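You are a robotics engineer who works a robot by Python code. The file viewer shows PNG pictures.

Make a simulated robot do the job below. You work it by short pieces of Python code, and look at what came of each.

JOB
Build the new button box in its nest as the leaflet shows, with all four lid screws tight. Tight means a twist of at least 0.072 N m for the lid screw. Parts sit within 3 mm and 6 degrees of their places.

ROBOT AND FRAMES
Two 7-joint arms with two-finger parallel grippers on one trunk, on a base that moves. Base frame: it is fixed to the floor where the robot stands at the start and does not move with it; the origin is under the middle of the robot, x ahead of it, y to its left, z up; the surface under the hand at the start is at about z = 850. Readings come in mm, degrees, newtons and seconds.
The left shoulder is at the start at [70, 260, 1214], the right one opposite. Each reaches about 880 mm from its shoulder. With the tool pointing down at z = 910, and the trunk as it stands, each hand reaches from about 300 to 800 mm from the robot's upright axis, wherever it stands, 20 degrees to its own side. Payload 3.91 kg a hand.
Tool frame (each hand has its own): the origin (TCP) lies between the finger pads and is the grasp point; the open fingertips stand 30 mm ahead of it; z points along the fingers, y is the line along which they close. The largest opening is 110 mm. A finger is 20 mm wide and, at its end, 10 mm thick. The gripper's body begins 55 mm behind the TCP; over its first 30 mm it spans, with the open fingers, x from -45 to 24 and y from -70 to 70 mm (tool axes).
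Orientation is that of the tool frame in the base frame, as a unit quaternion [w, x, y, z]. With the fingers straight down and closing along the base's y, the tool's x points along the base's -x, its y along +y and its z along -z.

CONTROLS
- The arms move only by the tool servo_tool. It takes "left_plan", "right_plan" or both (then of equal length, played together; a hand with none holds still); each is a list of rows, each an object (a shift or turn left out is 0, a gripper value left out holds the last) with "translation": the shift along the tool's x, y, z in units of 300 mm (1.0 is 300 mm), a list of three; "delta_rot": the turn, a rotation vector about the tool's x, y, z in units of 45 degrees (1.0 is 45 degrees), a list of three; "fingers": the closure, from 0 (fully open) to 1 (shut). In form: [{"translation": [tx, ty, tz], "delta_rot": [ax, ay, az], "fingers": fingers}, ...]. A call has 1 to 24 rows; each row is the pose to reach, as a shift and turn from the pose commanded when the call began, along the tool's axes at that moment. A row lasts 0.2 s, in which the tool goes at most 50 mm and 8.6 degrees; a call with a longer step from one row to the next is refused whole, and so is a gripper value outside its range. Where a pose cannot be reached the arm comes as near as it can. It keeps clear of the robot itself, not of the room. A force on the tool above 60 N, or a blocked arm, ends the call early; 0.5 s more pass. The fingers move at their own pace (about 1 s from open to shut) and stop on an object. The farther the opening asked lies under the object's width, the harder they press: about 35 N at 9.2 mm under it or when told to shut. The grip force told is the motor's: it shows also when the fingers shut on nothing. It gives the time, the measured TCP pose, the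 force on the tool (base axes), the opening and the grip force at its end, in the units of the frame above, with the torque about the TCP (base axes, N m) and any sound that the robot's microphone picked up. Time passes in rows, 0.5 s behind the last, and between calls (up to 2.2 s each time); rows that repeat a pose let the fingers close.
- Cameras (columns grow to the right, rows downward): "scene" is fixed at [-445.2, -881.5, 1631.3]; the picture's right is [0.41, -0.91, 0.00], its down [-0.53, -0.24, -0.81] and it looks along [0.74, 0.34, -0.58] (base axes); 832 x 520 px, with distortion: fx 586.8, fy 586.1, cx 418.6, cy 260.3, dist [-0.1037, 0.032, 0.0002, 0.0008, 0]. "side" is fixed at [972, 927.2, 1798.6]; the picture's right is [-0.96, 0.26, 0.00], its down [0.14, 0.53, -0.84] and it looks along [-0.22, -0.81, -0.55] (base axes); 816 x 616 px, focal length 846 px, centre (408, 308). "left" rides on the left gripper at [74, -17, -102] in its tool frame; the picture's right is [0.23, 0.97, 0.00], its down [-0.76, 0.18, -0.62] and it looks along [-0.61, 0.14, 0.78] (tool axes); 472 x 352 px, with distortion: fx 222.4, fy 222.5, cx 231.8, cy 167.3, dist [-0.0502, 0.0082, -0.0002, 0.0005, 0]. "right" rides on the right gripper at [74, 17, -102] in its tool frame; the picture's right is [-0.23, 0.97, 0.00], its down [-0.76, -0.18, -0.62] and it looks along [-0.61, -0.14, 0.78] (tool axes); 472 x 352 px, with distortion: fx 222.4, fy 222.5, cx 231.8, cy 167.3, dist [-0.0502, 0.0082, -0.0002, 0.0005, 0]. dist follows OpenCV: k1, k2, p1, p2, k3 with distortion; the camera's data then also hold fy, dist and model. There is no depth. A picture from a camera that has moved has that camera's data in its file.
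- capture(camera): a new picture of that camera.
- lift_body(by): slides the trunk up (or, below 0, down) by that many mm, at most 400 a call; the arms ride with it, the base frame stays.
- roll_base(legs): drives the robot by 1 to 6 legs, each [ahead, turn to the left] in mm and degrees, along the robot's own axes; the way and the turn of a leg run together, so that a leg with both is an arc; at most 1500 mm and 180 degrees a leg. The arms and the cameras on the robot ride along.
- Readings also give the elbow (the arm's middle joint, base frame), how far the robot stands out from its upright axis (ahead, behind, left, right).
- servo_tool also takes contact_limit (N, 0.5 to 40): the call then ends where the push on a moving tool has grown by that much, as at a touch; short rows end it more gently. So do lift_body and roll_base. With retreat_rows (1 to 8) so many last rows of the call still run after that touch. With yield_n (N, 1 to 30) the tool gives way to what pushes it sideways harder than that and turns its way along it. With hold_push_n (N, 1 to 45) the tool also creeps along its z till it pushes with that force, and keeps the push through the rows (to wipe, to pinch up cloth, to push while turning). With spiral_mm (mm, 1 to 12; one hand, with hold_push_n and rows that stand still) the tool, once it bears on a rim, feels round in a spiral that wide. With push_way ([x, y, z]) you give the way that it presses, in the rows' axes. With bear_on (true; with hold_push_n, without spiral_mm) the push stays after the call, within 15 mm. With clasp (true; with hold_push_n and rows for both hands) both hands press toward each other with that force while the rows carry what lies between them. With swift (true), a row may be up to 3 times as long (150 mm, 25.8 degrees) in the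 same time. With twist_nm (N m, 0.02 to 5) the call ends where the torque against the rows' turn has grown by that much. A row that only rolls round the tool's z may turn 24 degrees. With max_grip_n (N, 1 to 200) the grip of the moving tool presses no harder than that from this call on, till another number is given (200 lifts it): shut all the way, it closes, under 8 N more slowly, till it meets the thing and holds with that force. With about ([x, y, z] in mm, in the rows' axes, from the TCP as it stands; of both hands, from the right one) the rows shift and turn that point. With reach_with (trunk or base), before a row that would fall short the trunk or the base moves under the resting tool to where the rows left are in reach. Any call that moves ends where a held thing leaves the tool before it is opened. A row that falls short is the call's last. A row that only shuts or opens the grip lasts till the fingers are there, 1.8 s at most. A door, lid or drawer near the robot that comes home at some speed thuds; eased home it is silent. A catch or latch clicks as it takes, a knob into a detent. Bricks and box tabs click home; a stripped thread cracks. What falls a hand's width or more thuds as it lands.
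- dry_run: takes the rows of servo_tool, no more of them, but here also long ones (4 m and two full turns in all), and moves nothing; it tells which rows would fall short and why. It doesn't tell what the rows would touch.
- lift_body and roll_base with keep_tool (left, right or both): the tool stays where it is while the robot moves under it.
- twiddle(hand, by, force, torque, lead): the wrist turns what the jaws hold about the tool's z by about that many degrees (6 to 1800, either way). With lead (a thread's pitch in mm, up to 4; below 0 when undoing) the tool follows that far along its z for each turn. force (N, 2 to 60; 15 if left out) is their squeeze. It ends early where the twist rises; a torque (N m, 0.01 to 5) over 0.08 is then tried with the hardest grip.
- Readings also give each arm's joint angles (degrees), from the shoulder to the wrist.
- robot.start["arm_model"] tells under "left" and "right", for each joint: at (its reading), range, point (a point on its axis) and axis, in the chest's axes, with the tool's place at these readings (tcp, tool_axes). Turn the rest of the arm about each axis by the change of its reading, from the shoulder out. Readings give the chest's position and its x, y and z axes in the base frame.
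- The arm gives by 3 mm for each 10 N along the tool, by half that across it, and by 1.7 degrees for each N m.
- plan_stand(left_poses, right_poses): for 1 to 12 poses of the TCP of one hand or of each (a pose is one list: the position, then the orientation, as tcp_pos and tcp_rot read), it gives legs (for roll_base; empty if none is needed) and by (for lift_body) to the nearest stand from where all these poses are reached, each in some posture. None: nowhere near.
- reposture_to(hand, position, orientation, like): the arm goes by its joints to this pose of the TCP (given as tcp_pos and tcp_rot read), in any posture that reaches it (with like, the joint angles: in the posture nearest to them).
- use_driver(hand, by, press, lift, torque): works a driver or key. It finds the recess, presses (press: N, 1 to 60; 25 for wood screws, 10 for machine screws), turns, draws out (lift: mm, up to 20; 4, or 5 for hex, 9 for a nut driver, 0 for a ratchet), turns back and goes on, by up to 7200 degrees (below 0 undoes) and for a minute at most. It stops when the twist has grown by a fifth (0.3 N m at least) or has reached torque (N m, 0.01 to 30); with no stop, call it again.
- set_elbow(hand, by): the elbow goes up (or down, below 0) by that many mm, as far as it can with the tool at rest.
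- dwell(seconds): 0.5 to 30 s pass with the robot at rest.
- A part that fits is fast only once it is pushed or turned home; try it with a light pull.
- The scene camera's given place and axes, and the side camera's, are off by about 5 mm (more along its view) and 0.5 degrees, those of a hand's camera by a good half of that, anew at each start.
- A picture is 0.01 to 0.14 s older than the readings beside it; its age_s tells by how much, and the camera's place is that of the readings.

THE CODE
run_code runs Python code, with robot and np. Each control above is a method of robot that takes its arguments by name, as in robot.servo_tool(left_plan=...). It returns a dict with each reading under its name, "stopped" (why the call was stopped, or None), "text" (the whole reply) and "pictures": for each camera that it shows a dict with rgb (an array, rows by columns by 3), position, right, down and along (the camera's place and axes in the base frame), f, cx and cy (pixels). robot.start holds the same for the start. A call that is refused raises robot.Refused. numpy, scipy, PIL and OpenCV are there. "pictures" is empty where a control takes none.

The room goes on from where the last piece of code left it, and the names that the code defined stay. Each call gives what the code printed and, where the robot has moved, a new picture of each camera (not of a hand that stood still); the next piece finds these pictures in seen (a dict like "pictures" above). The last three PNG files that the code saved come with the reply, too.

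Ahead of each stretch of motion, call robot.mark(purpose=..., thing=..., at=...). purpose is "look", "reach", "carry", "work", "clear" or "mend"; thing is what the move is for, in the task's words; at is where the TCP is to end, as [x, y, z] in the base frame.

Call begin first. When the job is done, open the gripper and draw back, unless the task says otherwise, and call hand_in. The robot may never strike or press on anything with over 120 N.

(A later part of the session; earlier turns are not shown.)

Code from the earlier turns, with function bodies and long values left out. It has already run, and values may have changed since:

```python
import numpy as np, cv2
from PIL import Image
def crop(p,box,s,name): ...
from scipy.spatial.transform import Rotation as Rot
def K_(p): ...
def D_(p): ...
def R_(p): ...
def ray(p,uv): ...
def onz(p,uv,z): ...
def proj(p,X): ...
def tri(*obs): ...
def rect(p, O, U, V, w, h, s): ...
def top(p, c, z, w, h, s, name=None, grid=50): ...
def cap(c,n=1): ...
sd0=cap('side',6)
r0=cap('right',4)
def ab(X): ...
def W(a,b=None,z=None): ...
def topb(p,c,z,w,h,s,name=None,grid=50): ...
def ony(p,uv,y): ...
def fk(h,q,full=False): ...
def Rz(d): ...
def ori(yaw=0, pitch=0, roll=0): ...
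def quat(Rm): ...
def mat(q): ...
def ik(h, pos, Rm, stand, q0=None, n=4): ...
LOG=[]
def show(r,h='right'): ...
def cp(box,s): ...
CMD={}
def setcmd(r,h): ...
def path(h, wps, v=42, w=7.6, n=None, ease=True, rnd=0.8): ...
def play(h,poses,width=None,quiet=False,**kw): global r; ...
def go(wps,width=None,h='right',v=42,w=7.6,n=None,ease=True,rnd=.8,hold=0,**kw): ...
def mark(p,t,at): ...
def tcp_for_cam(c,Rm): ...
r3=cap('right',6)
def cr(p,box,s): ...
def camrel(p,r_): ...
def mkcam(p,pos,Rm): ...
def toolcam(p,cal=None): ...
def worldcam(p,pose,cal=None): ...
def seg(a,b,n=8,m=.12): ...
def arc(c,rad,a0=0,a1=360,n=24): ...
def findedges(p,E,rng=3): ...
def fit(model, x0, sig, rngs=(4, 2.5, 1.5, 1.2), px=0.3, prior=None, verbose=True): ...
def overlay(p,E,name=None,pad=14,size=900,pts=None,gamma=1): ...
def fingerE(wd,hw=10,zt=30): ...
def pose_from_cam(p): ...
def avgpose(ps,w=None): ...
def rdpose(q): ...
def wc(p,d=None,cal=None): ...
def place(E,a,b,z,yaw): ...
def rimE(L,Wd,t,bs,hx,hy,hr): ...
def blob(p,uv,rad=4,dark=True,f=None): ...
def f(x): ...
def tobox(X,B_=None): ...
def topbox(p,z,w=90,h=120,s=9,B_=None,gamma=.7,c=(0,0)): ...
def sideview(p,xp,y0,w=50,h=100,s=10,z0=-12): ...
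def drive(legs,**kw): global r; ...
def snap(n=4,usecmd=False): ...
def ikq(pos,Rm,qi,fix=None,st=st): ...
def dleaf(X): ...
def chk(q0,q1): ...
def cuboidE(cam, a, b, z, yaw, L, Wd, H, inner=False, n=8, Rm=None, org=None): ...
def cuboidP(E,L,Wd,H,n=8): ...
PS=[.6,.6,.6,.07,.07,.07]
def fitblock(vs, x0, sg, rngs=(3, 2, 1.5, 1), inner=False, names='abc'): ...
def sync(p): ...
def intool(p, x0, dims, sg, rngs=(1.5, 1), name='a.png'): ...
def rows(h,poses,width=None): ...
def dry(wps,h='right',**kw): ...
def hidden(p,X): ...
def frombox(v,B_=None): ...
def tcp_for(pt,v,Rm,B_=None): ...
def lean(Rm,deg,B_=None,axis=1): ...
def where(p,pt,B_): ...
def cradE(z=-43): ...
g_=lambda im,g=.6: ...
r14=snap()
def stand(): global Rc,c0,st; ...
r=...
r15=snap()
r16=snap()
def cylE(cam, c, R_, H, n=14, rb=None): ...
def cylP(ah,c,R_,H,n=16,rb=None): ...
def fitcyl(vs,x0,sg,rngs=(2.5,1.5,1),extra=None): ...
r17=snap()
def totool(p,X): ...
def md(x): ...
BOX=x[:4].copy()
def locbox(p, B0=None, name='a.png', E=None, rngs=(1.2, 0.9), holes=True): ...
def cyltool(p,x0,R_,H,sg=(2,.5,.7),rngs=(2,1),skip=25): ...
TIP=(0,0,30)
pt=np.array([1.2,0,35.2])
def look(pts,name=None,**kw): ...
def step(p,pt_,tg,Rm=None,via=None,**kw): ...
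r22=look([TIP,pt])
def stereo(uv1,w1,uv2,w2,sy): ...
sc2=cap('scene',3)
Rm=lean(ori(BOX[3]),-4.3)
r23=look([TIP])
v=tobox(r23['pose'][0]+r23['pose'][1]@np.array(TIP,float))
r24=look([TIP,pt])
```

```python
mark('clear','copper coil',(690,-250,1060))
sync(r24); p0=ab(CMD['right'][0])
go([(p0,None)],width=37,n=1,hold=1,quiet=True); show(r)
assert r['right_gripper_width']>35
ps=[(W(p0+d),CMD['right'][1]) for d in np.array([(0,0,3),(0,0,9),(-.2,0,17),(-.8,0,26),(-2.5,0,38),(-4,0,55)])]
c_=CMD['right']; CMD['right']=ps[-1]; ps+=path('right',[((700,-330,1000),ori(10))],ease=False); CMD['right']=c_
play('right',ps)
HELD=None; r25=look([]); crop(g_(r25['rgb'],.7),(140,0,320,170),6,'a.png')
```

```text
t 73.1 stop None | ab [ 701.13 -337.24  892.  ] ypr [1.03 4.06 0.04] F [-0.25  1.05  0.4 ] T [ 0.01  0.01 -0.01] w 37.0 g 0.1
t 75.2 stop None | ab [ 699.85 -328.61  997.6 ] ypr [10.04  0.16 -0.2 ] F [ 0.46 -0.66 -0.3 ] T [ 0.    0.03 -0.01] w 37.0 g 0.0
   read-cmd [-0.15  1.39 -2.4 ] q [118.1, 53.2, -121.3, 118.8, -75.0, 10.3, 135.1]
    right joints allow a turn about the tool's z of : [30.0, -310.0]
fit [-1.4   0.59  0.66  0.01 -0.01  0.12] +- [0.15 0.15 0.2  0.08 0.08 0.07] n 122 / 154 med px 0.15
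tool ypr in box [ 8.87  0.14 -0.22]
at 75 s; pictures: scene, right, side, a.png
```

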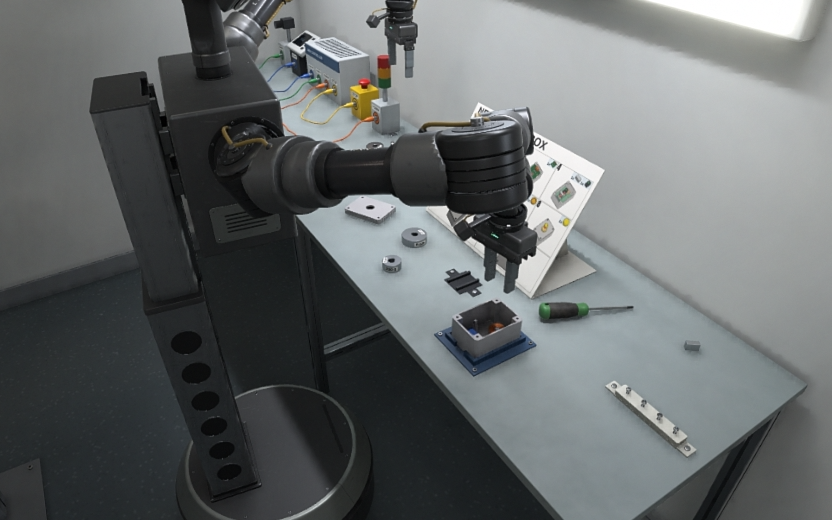

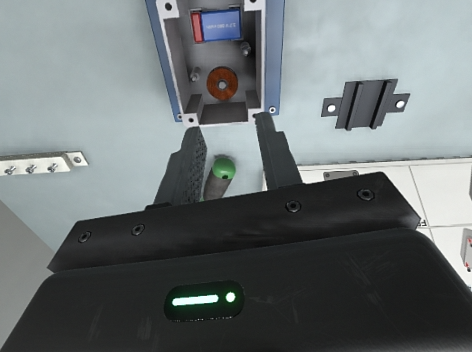

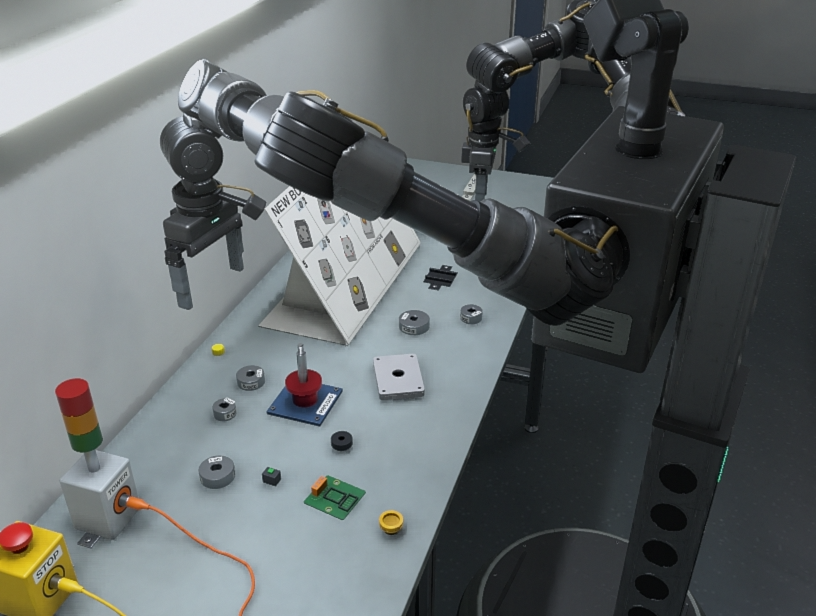

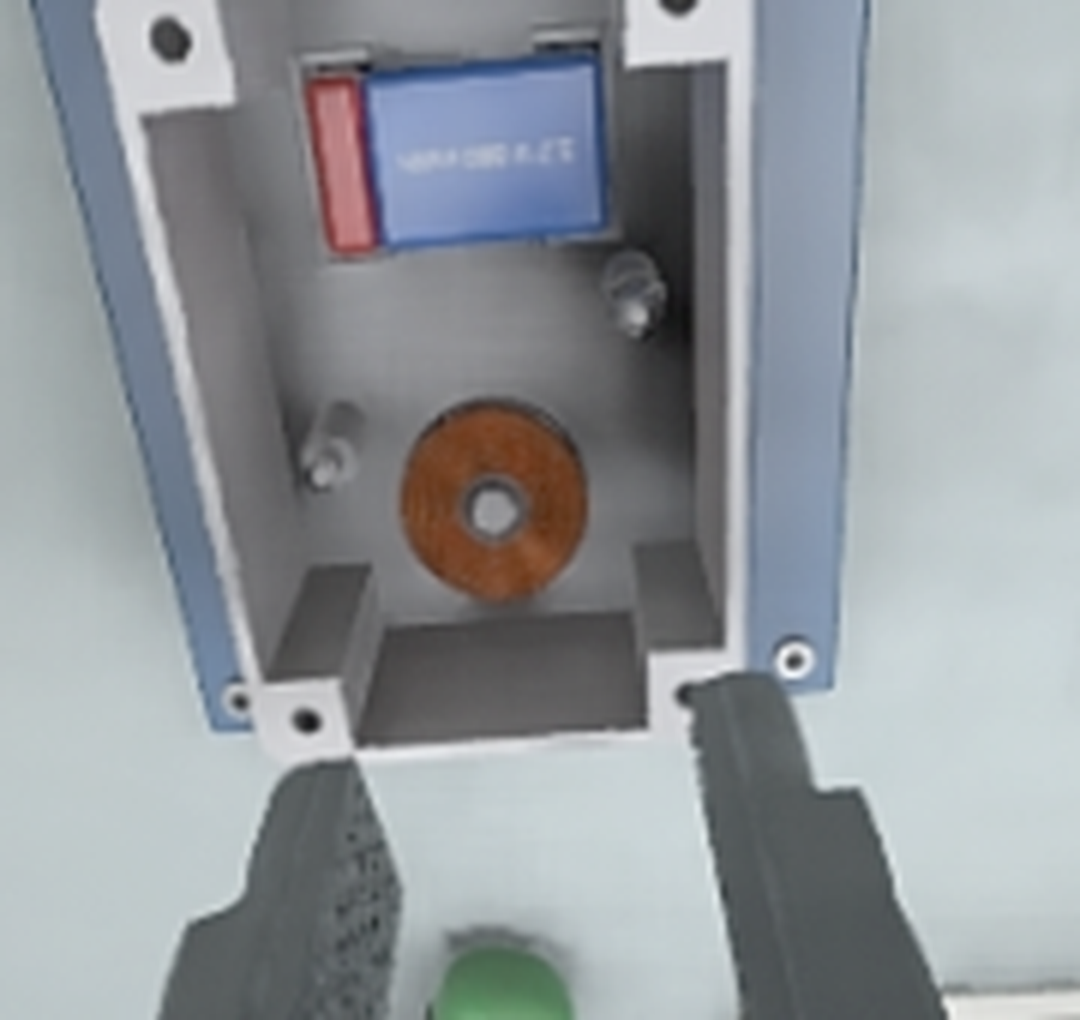

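```python
mark('reach','circuit board',(712,494,888))
wps=[((735,-250,1060),ori(18)),((783,-95,1065),ori(26))]
assert dry(wps); go(wps,width=26,quiet=True)
drive([[0,62]])
r26=snap()
wps=[((712,494,985),ori(81.5)),((712,494,935),None)]
assert dry(wps+[((712,494,885),None)]); go(wps,v=35)
r27=snap(); topb(wc(r27),(685,497),852,100,100,10,'a.png',10);
```

```text
every row is in reach
t 80.7 stop None | ab [ 705.41  424.47 1068.2 ] ypr [86.8   0.16 -0.2 ] F [ 0.14 -0.02  0.4 ] T [ 0.04  0.   -0.01] w 26.2 g 0.0
   chest [ 301.6    99.97 1215.9 ] heading 53.24 left [ 329.89  782.41 1157.8 ]
every row is in reach
t 82.3 stop None | ab [711.75 495.08 932.1 ] ypr [81.41 -0.15 -0.06] F [ 0.66  0.46 -0.6 ] T [-0.01  0.04  0.01] w 26.2 g 0.0
   read-cmd [-0.25  1.08 -2.9 ] q [103.5, 6.7, -119.6, 84.6, -63.5, 15.8, 139.8]
    right joints allow a turn about the tool's z of : [40.0, -320.0]
at 82 s; pictures: scene, right, left, side, a.png
```

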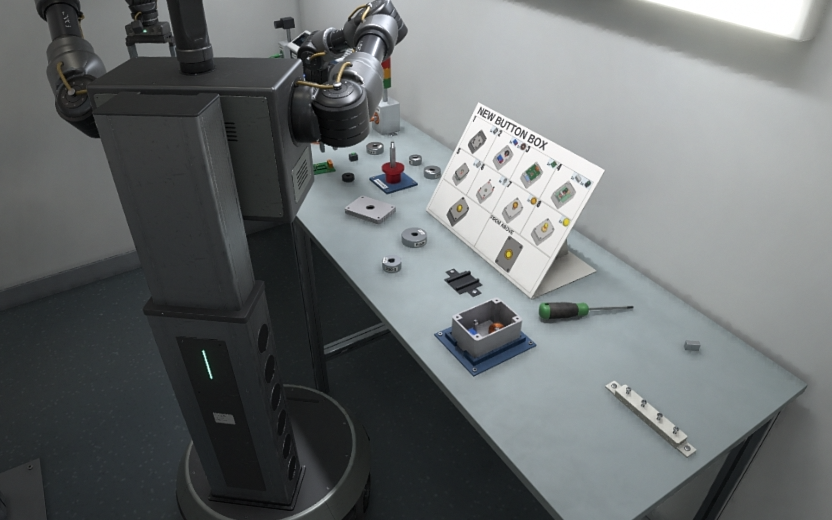

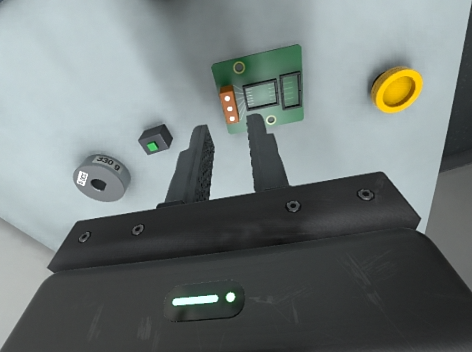

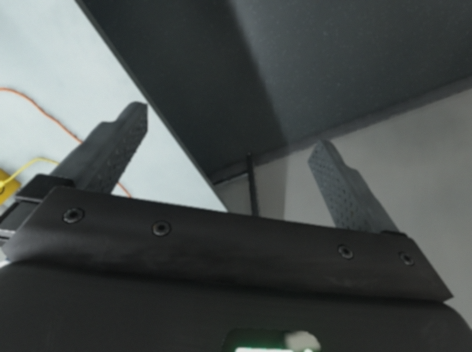

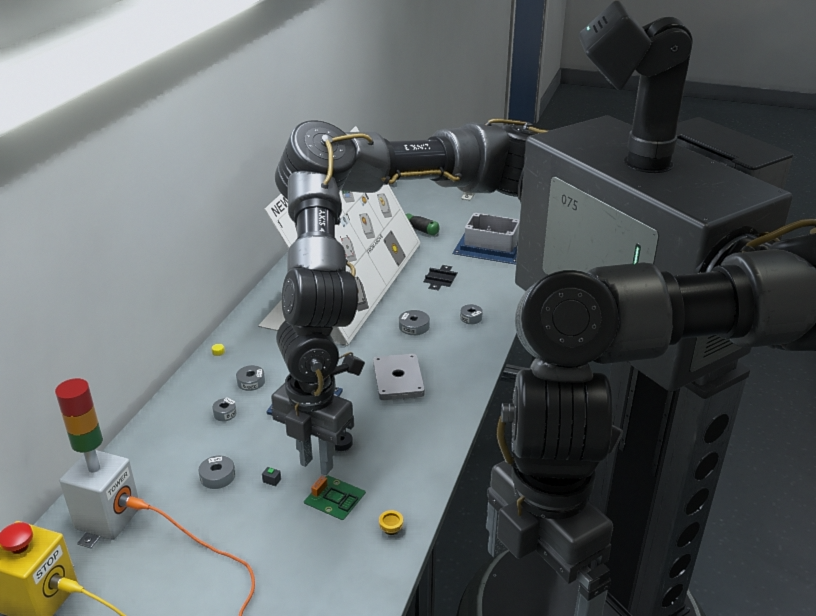

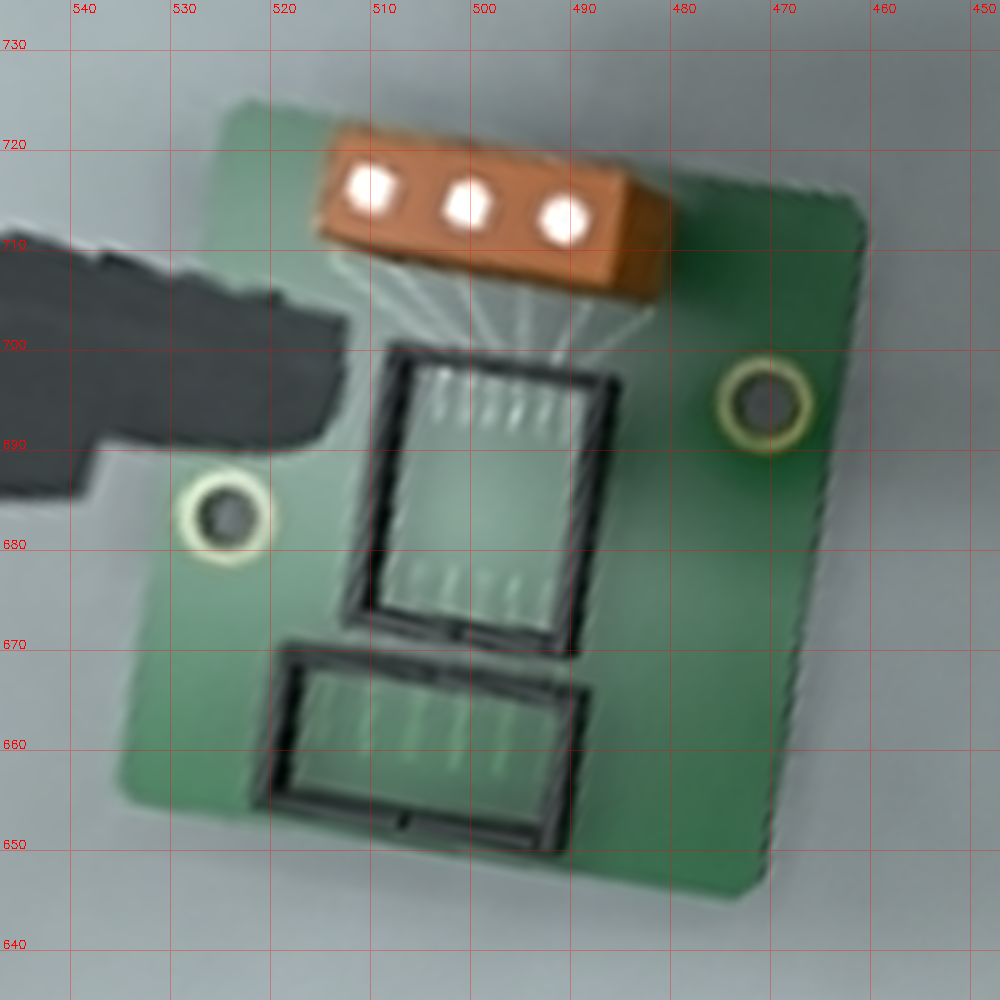

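```python
def pcbE(L=35,Wd=32,ro=4.9,hx=0):
    return np.vstack([arc((14,-26,0),ro,n=16),arc((-6,26,0),ro,n=16),seg((-L,-Wd,0),(-L,-16,0),4,.25),seg((-L,Wd,0),(-L,20,0),4,.25),seg((L,-Wd,0),(L,-17,0),4,.25),seg((-L,Wd,0),(20,Wd,0),10)])
HELD=None
vs=[r16,r17,r27]; x0=np.r_[685,498.2,852,-8.8,35,32,4.9,np.zeros(12)]
kp=[~hidden(p,place(pcbE()[:,0],*x0[:4])) for p in vs]
cams=lambda x:[wc(r16,x[7:13]),wc(r17,x[13:19]),wc(r27)]
md=lambda x:[(c,place(pcbE(*x[4:7])[k],*x[:4])) for c,k in zip(cams(x),kp)]
x=fit(md,x0,np.r_[3,3,2,3,1,1,.4,np.array(PS*2)*1.5],rngs=(1.2,1,.8)); PC=x[:4]; PD=x[4:7]; PV=cams(x)
Image.fromarray(np.hstack([cv2.resize(overlay(c,E,size=600),(600,600)) for c,E in md(x)])).save('a.png')
for yy in (-9,0,9):
    obs=[]
    for c,dk in zip(PV,(True,True,False)):
        uv=proj(c,place(np.array([28,yy,12.5]),*PC)); obs.append((c,blob(c,uv,3.2,dark=False,f=lambda g:g[...,2]-.3*g[...,0])))
    X,e=tri(*obs); print(tobox(X,PC),e)
Image.fromarray(np.hstack([topbox(c,3,50,80,11,PC) for c in (PV[0],PV[1],PV[2])])).save('b.png')
Image.fromarray(np.hstack([topbox(c,12,50,30,11,PC,c=(28,0)) for c in (PV[0],PV[1],PV[2])])).save('c.png')
```

```text
fit [684.97 498.93 849.84  -9.18  36.02  32.78   4.82  -0.37  -0.08  -0.69   0.02   0.04  -0.01   0.45  -0.26  -0.05  -0.    -0.01   0.  ] +- [0.05 0.15 0.37 0.09 0.08 0.14 0.03 0.31 0.38 0.48 0.09 0.1  0.09 0.32 0.4  0.46 0.09 0.1  0.09] n 135 / 138 med px 0.10
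[27.48 -9.16 16.63] [0.13, 0.09, 0.04]
[29.46  1.06 12.52] [2.26, 3.42, 1.68]
[28.98 10.07 14.91] [4.72, 4.8, 1.25]
at 82 s; pictures: a.png, b.png, c.png
```

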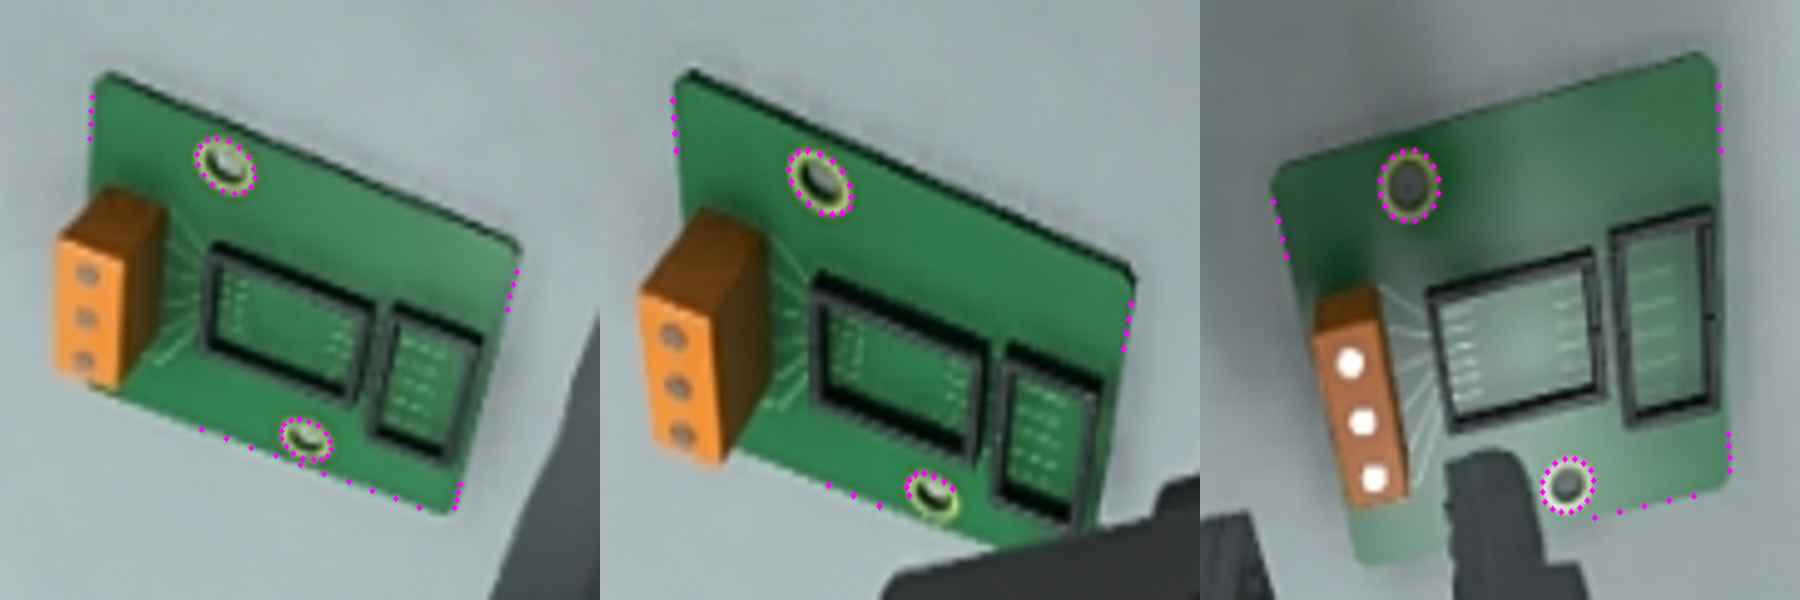

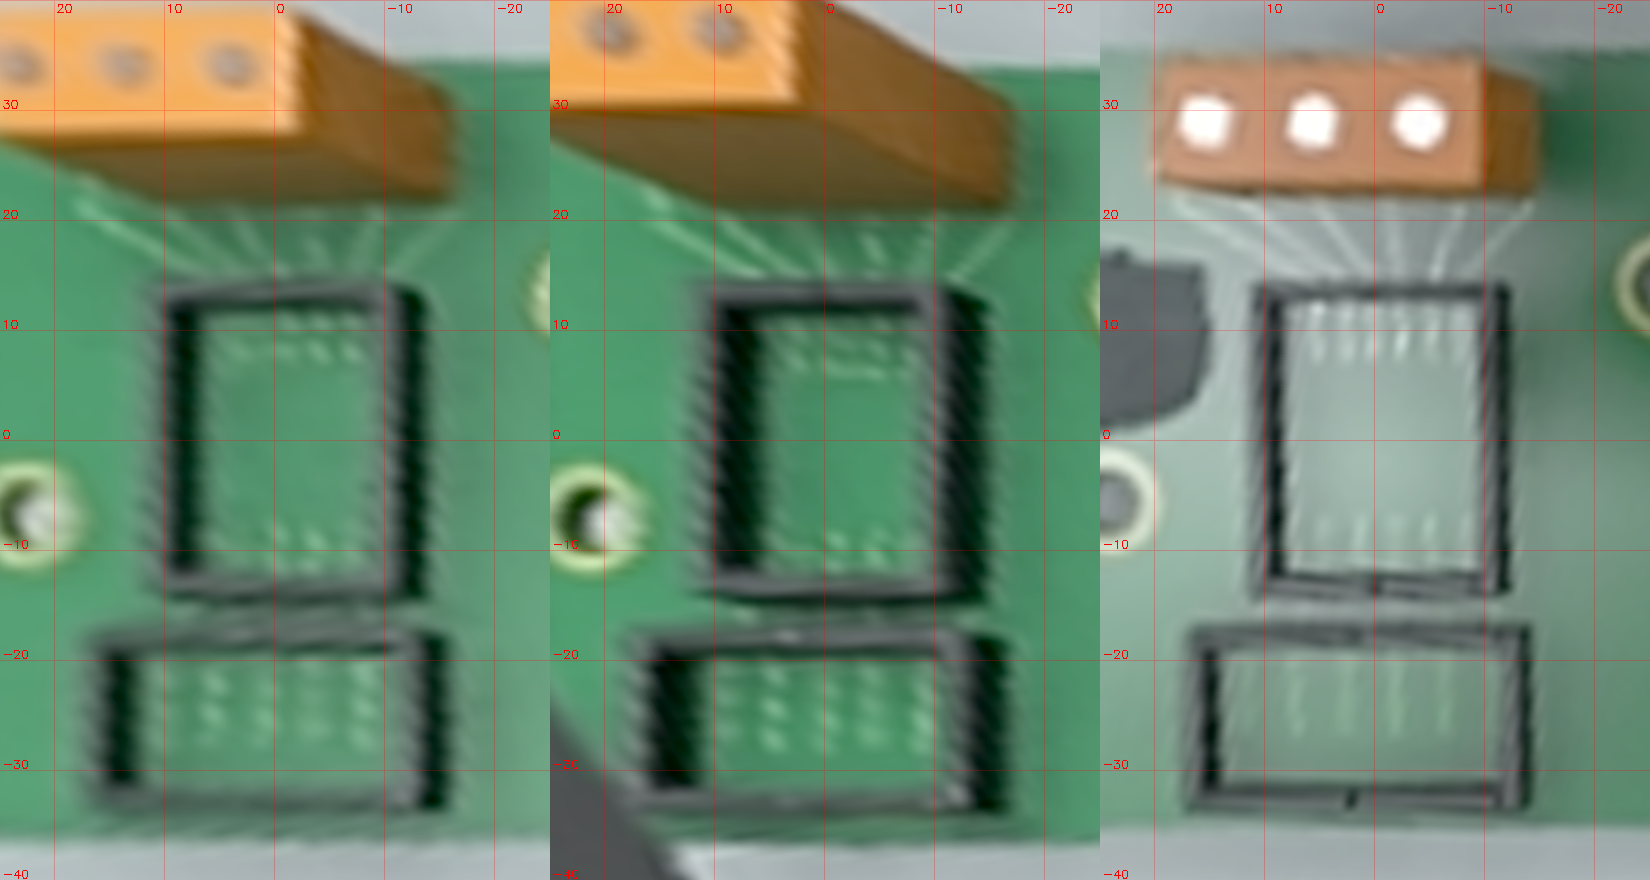

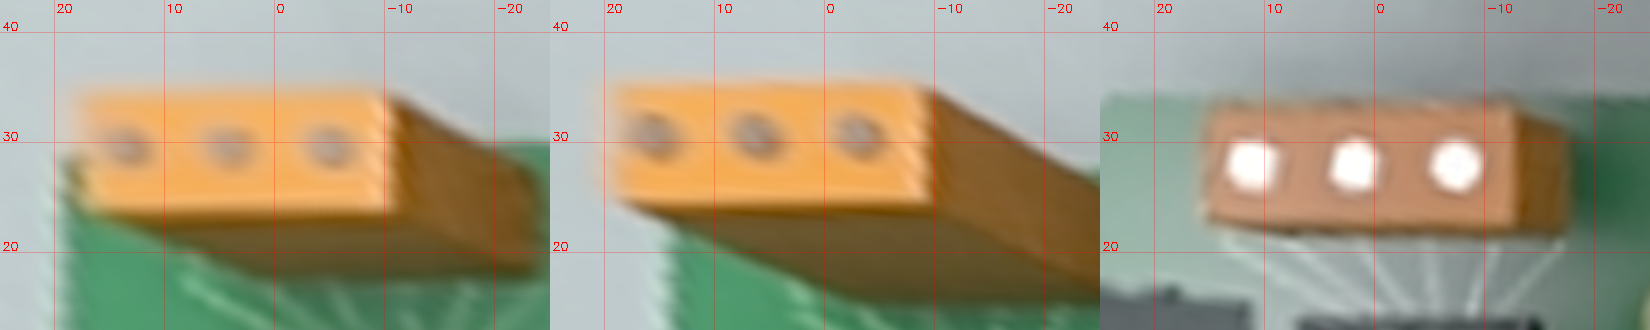

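```python
sync(r27); Rm=ori(90+PC[3]); t=tcp_for(TIP,(27.5,0,6),Rm,PC)
go([(t+[0,0,20],Rm),(t,None)],width=21,v=15,quiet=True)
def locpcb(p,P0,name='a.png',sg=(2,2,2,1)):
    E=pcbE(*PD); E=E[~hidden(p,place(E[:,0],*P0))]; c=wc(p)
    x=fit(lambda x:[(c,place(E,*x))],P0,sg,rngs=(2.5,1.5,1,.8)); overlay(c,place(E,*x),name,size=900); return x
HELD=((-14,-5,20),(14,5,36))
r28=snap(); P28=locpcb(r28,PC); print('tips on board',tobox(r28['pose'][0]+r28['pose'][1]@np.array(TIP,float),P28)); show(r)
```

```text
fit [684.83 498.94 850.65  -9.13] +- [0.05 0.11 0.18 0.1 ] n 45 / 45 med px 0.10
a.png origin [192  52] scale 6
tips on board [27.78 -0.46  6.42]
t 83.7 stop None | ab [712.52 494.15 886.5 ] ypr [80.9   0.13  0.32] F [0.  0.  1.1] T [ 0.03  0.01 -0.03] w 21.1 g 0.1
at 84 s; pictures: scene, right, side, a.png
```

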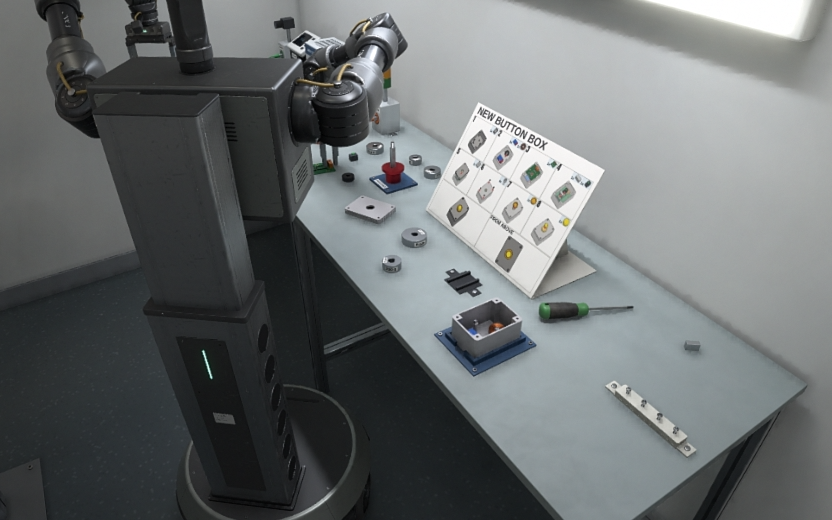

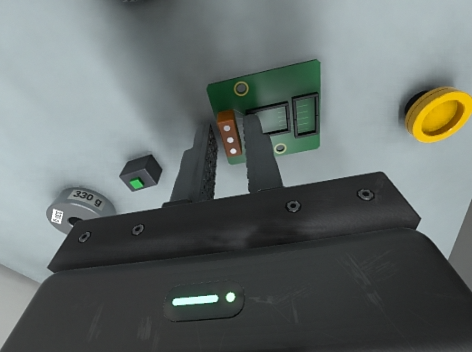

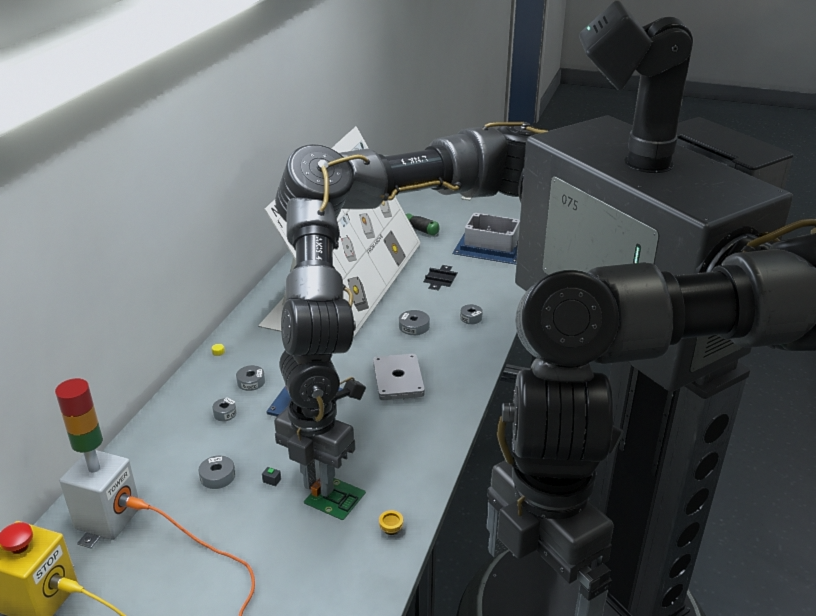

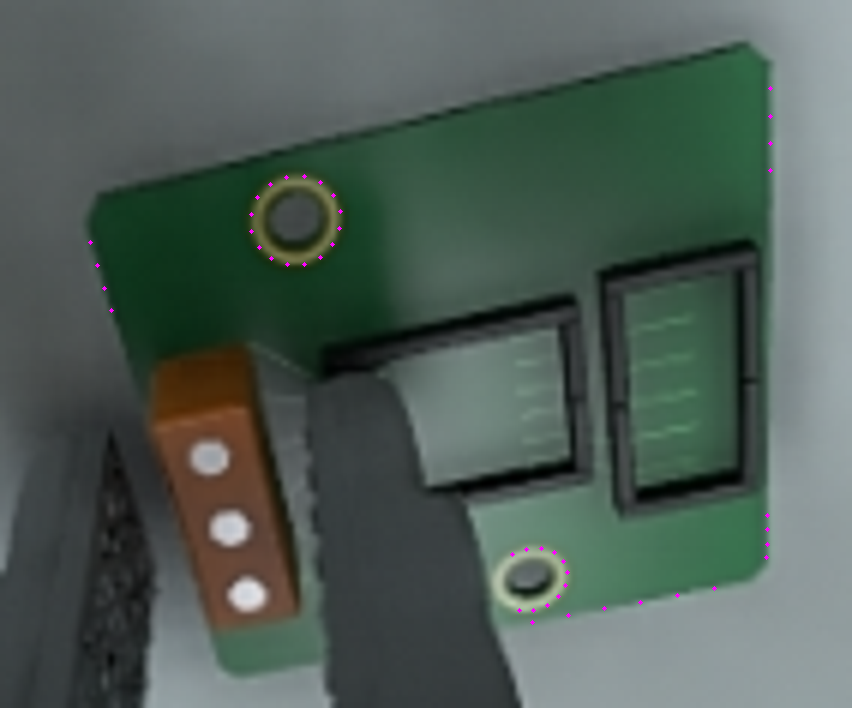

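```python
sync(r28); p0=ab(CMD['right'][0])
go([(p0,None)],width=0,n=1,hold=2,max_grip_n=28)
assert 6<r['right_gripper_width']<12
mark('carry','circuit board',(699,-337,916))
wps=[(p0+[0,0,45],None),((720,380,1065),ori(152))]
assert dry(wps); go(wps,w=8.3,quiet=True)
r29=snap()
def pcbtool(p,x0,sg=(2,2,2,1.5,1.5,1.5),name='a.png'):
    c=toolcam(p); Rb=ori(90).T@Rz(-35)
    f=lambda x,E:(E-[27.5,0,0])@(Rot.from_rotvec(np.radians(x[3:])).as_matrix()@Rb).T+x[:3]
    E=np.vstack([pcbE(*PD),seg((-30,-PD[1],-1.6),(30,-PD[1],-1.6),10)])
    q=dict(p); q['pose']=(np.zeros(3),np.eye(3)); E=E[~hidden(q,f(np.array(x0,float),E)[:,0])]
    x=fit(lambda x:[(c,f(x,E))],x0,sg,rngs=(2.5,1.5,1,.8))
    if name: overlay(c,f(x,E),name,size=900)
    return x,f(x,np.array([(14,-26,0),(-6,26,0),(4,0,0),(-30,0,0)],float))
xp,hp=pcbtool(r29,[-.5,0,36.4,0,0,0]); print(hp); show(r)
```

```text
t 85.1 stop None | ab [712.15 494.51 886.8 ] ypr [81.05 -0.06  0.15] F [-0.25  0.19  0.9 ] T [0.07 0.05 0.05] w 9.6 g 27.3
   read-cmd [-0.17  0.47 -0.28] q [98.1, 6.4, -120.7, 82.1, -61.3, 12.1, 138.8]
    left_mean force : [-0.06, -0.23, -0.21]
    right_mean force : [0.06, -0.67, 1.97]
    right joints allow a turn about the tool's z of : [40.0, -320.0]
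every row is in reach
fit [-0.08 -0.35 35.89  0.69 -0.15  0.19] +- [0.14 0.05 0.4  0.45 0.21 0.1 ] n 62 / 62 med px 0.11
a.png origin [191  49] scale 6
[[ 25.87  13.23  36.12]
 [-26.19  33.06  36.22]
 [ -0.16  23.15  36.17]
 [ -0.27  57.14  36.58]]
t 87.8 stop None | ab [ 719.48  378.04 1061.9 ] ypr [151.82   0.08  -0.35] F [-0.66 -0.1  -0.6 ] T [ 0.   -0.02 -0.03] w 9.6 g 27.5
at 88 s; pictures: scene, right, side, a.png
```

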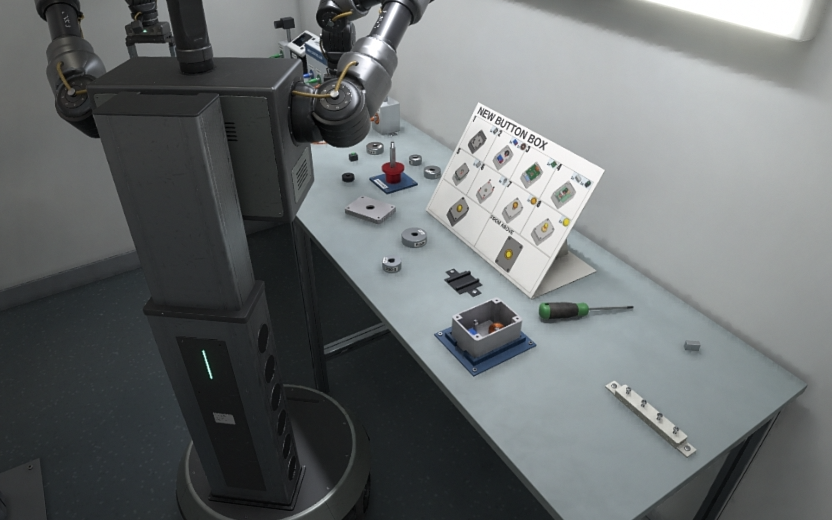

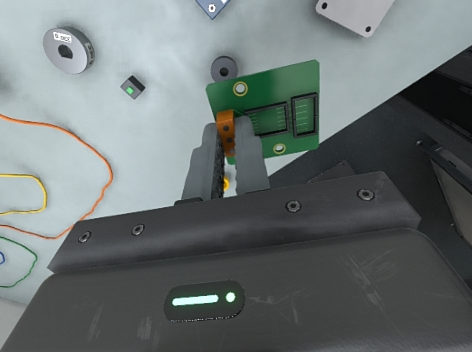

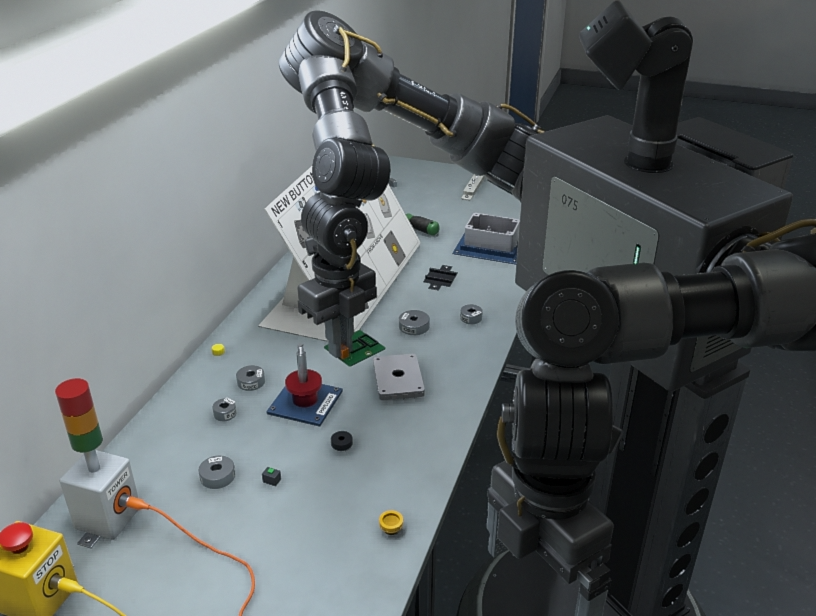

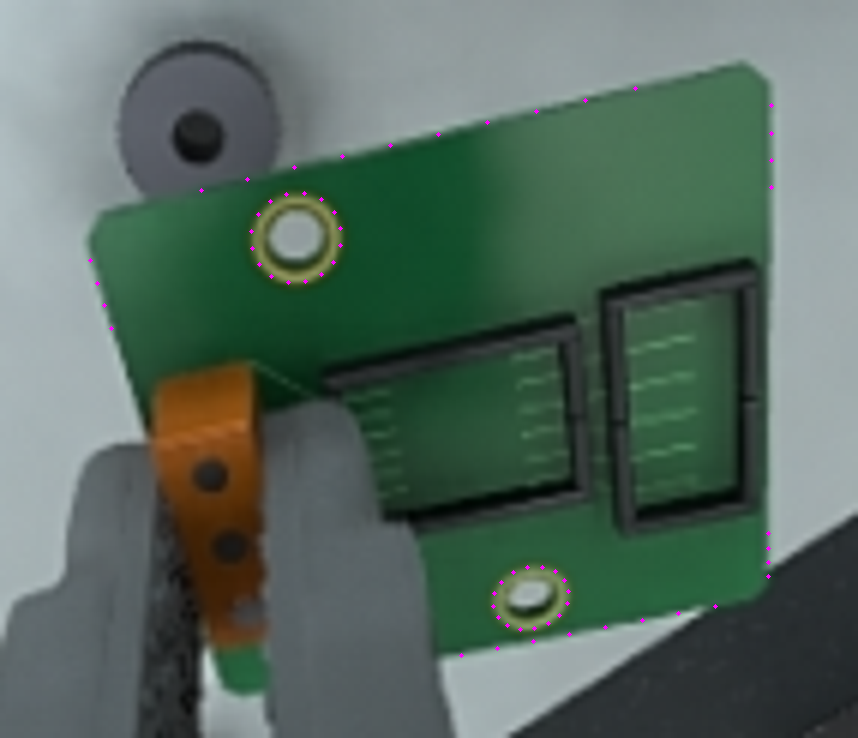

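```python
drive([[0,-61]])
pt=hp[2]; Rm=ori(90+BOX[3]+.2); t=tcp_for(pt,(4.8,0,10),Rm)
wps=[(t+[0,10,60],Rm),(t,None)]
assert dry(wps+[(t-[0,0,40],None)]); go(wps,v=36,quiet=True)
HELD=((-33,-9,34),(33,64,37))
r30=look([hp[0],hp[1]],name='a.png')
```

```text
t 91.3 stop None | ab [ 751.33 -123.   1063.3 ] ypr [91.72 -0.06 -0.36] F [0.21 0.39 0.  ] T [-0.01  0.01 -0.02] w 9.6 g 27.1
   chest [ 301.21   98.96 1216.3 ] heading -6.81 left [ 907.14  416.18 1157.4 ]
every row is in reach
fit [-0.75 -1.21 -0.72  0.03  0.02  0.11] +- [0.1  0.09 0.18 0.08 0.08 0.07] n 102 / 103 med px 0.13
a.png origin [168  31] scale 5
tool ypr in box [90.08  0.02  0.06]
held point in box [ 12.85 -26.86  10.3 ]
held point in box [-7.06 25.17 10.24]
at 94 s; pictures: scene, right, left, side, a.png
```

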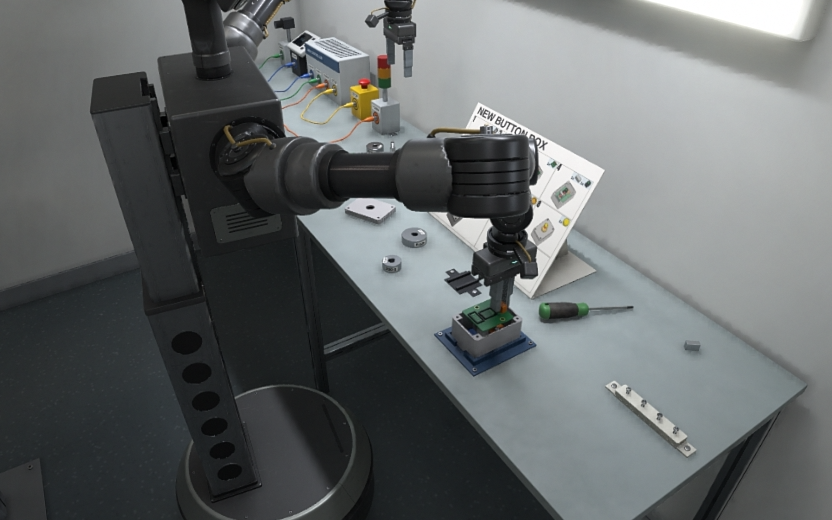

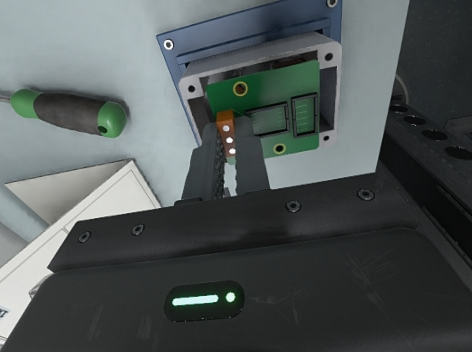

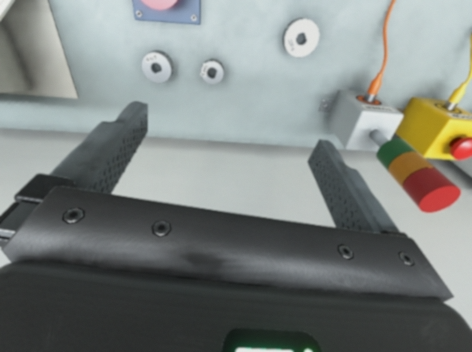

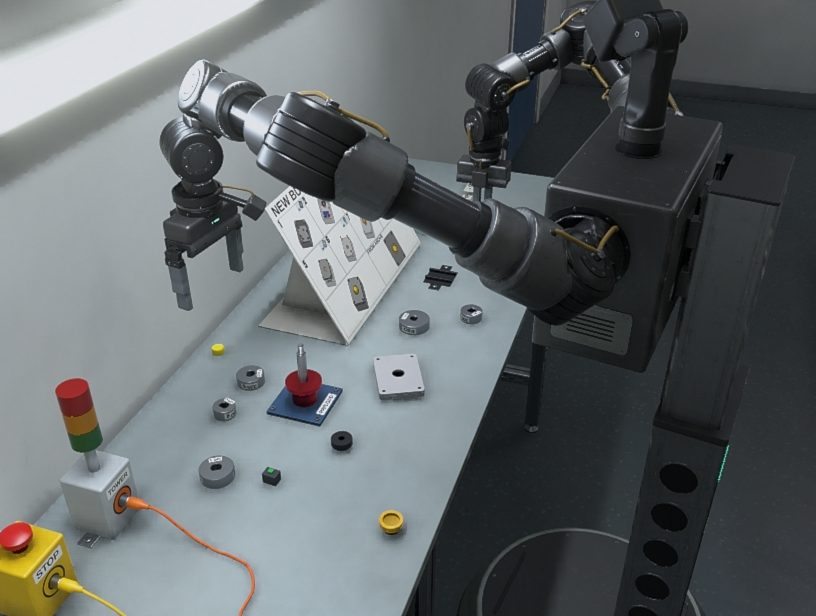

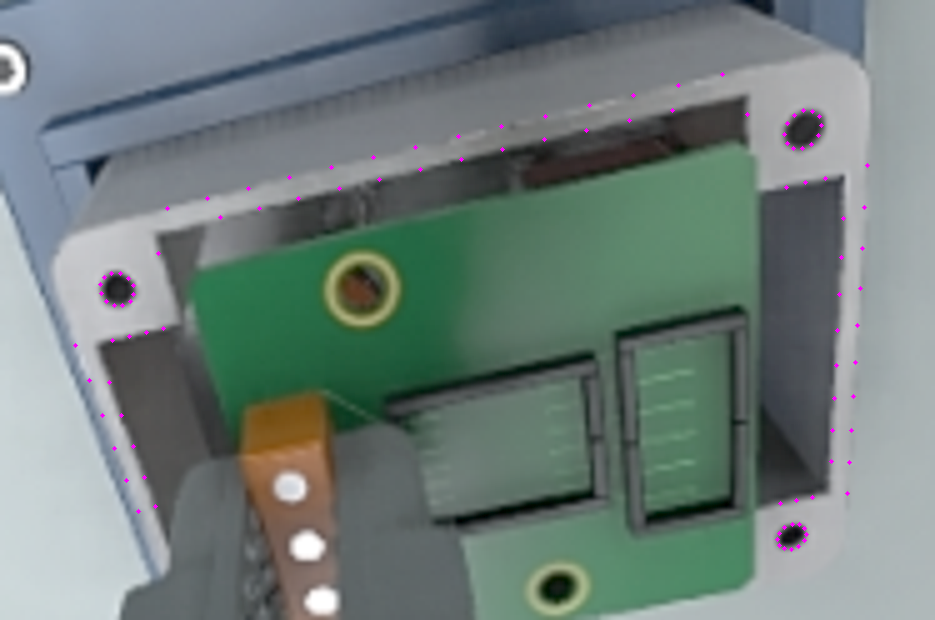

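```python
Rm=ori(90+BOX[3]+.2)
step(r30,pt,(4,0,-18.5),Rm,via=[(4,0,4)],v=6,contact_limit=4,quiet=True); show(r)
r31=look([hp[0],hp[1]])
def pins(p,z=-22,name='a.png'):
    overlay(wc(p),place(np.vstack([arc((14,-26,z),2.5,n=10),arc((-6,26,z),2.5,n=10)]),*BOX),name,gamma=.6,size=1100)
pins(r31)
```

```text
t 95.2 stop None | ab [ 703.06 -335.64  922.8 ] ypr [91.87  0.16  0.05] F [ 0.19  0.25 -0.1 ] T [-0.01  0.01  0.03] w 9.6 g 27.7
fit [-0.92 -1.58  0.8   0.03  0.03 -0.06] +- [0.07 0.07 0.13 0.07 0.08 0.06] n 115 / 119 med px 0.11
tool ypr in box [90.46  0.12  0.1 ]
held point in box [ 16.78 -26.55 -19.48]
held point in box [ -3.47  25.35 -19.44]
a.png origin [226  68] scale 11
at 95 s; pictures: scene, right, side, a.png
```

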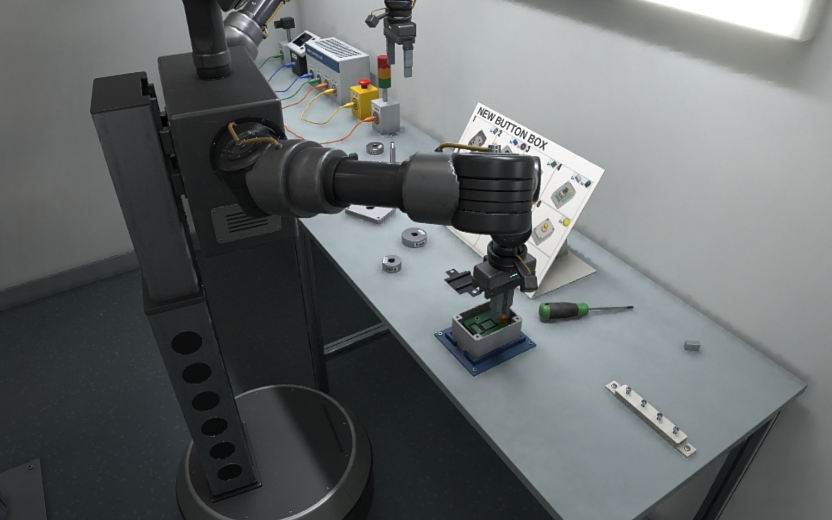

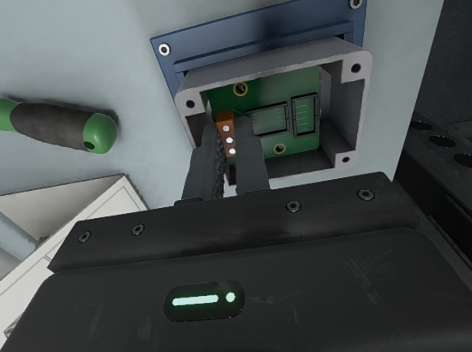

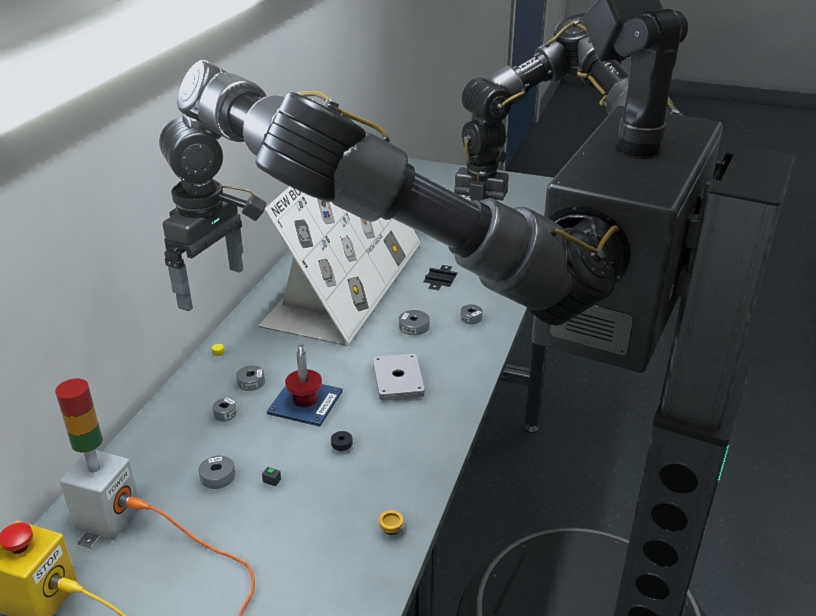

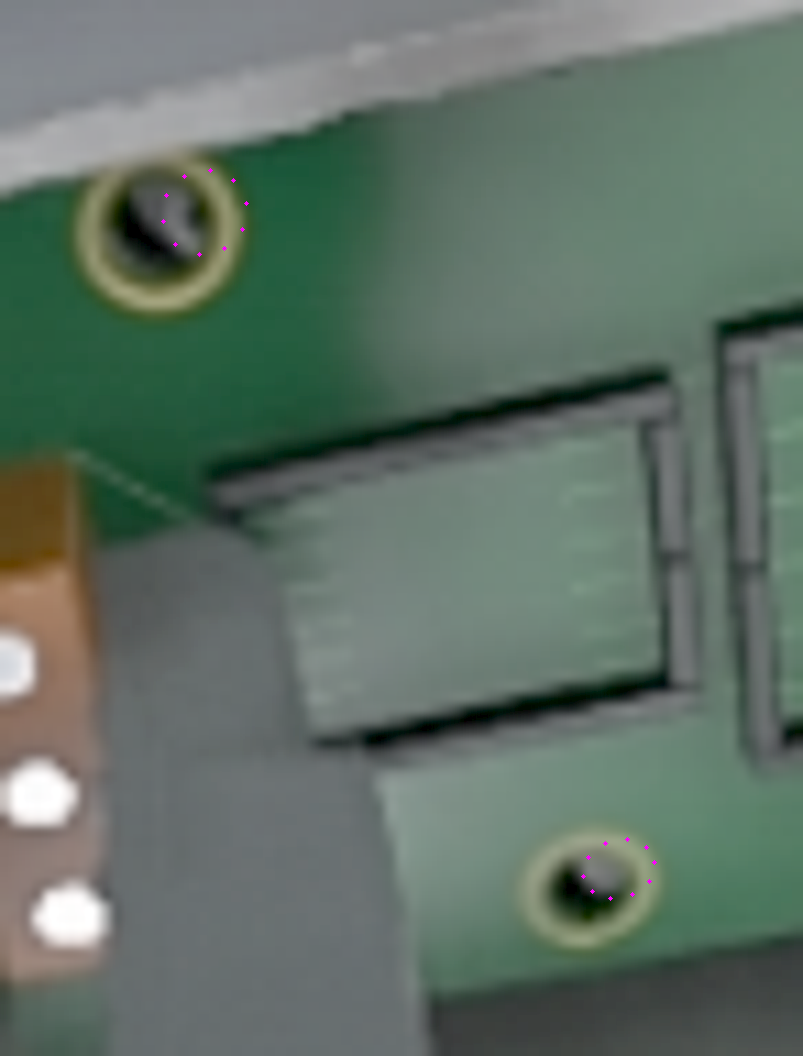

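```python
step(r31,pt,(4.3,0,-19.6),Rm,n=2,quiet=True); show(r)
r32=look([hp[0],hp[1]]); pins(r32)
```

```text
t 95.9 stop None | ab [ 699.47 -335.22  924.4 ] ypr [91.1   0.05  0.1 ] F [-0.48  0.16 -0.7 ] T [-0.03  0.02 -0.01] w 9.6 g 27.4
fit [-0.95 -1.35  0.03  0.08  0.02  0.07] +- [0.06 0.07 0.12 0.07 0.08 0.06] n 122 / 127 med px 0.20
tool ypr in box [89.94  0.11  0.11]
held point in box [ 13.65 -25.79 -18.7 ]
held point in box [ -6.12  26.29 -18.67]
a.png origin [221  68] scale 11
at 96 s; pictures: scene, side, a.png
```

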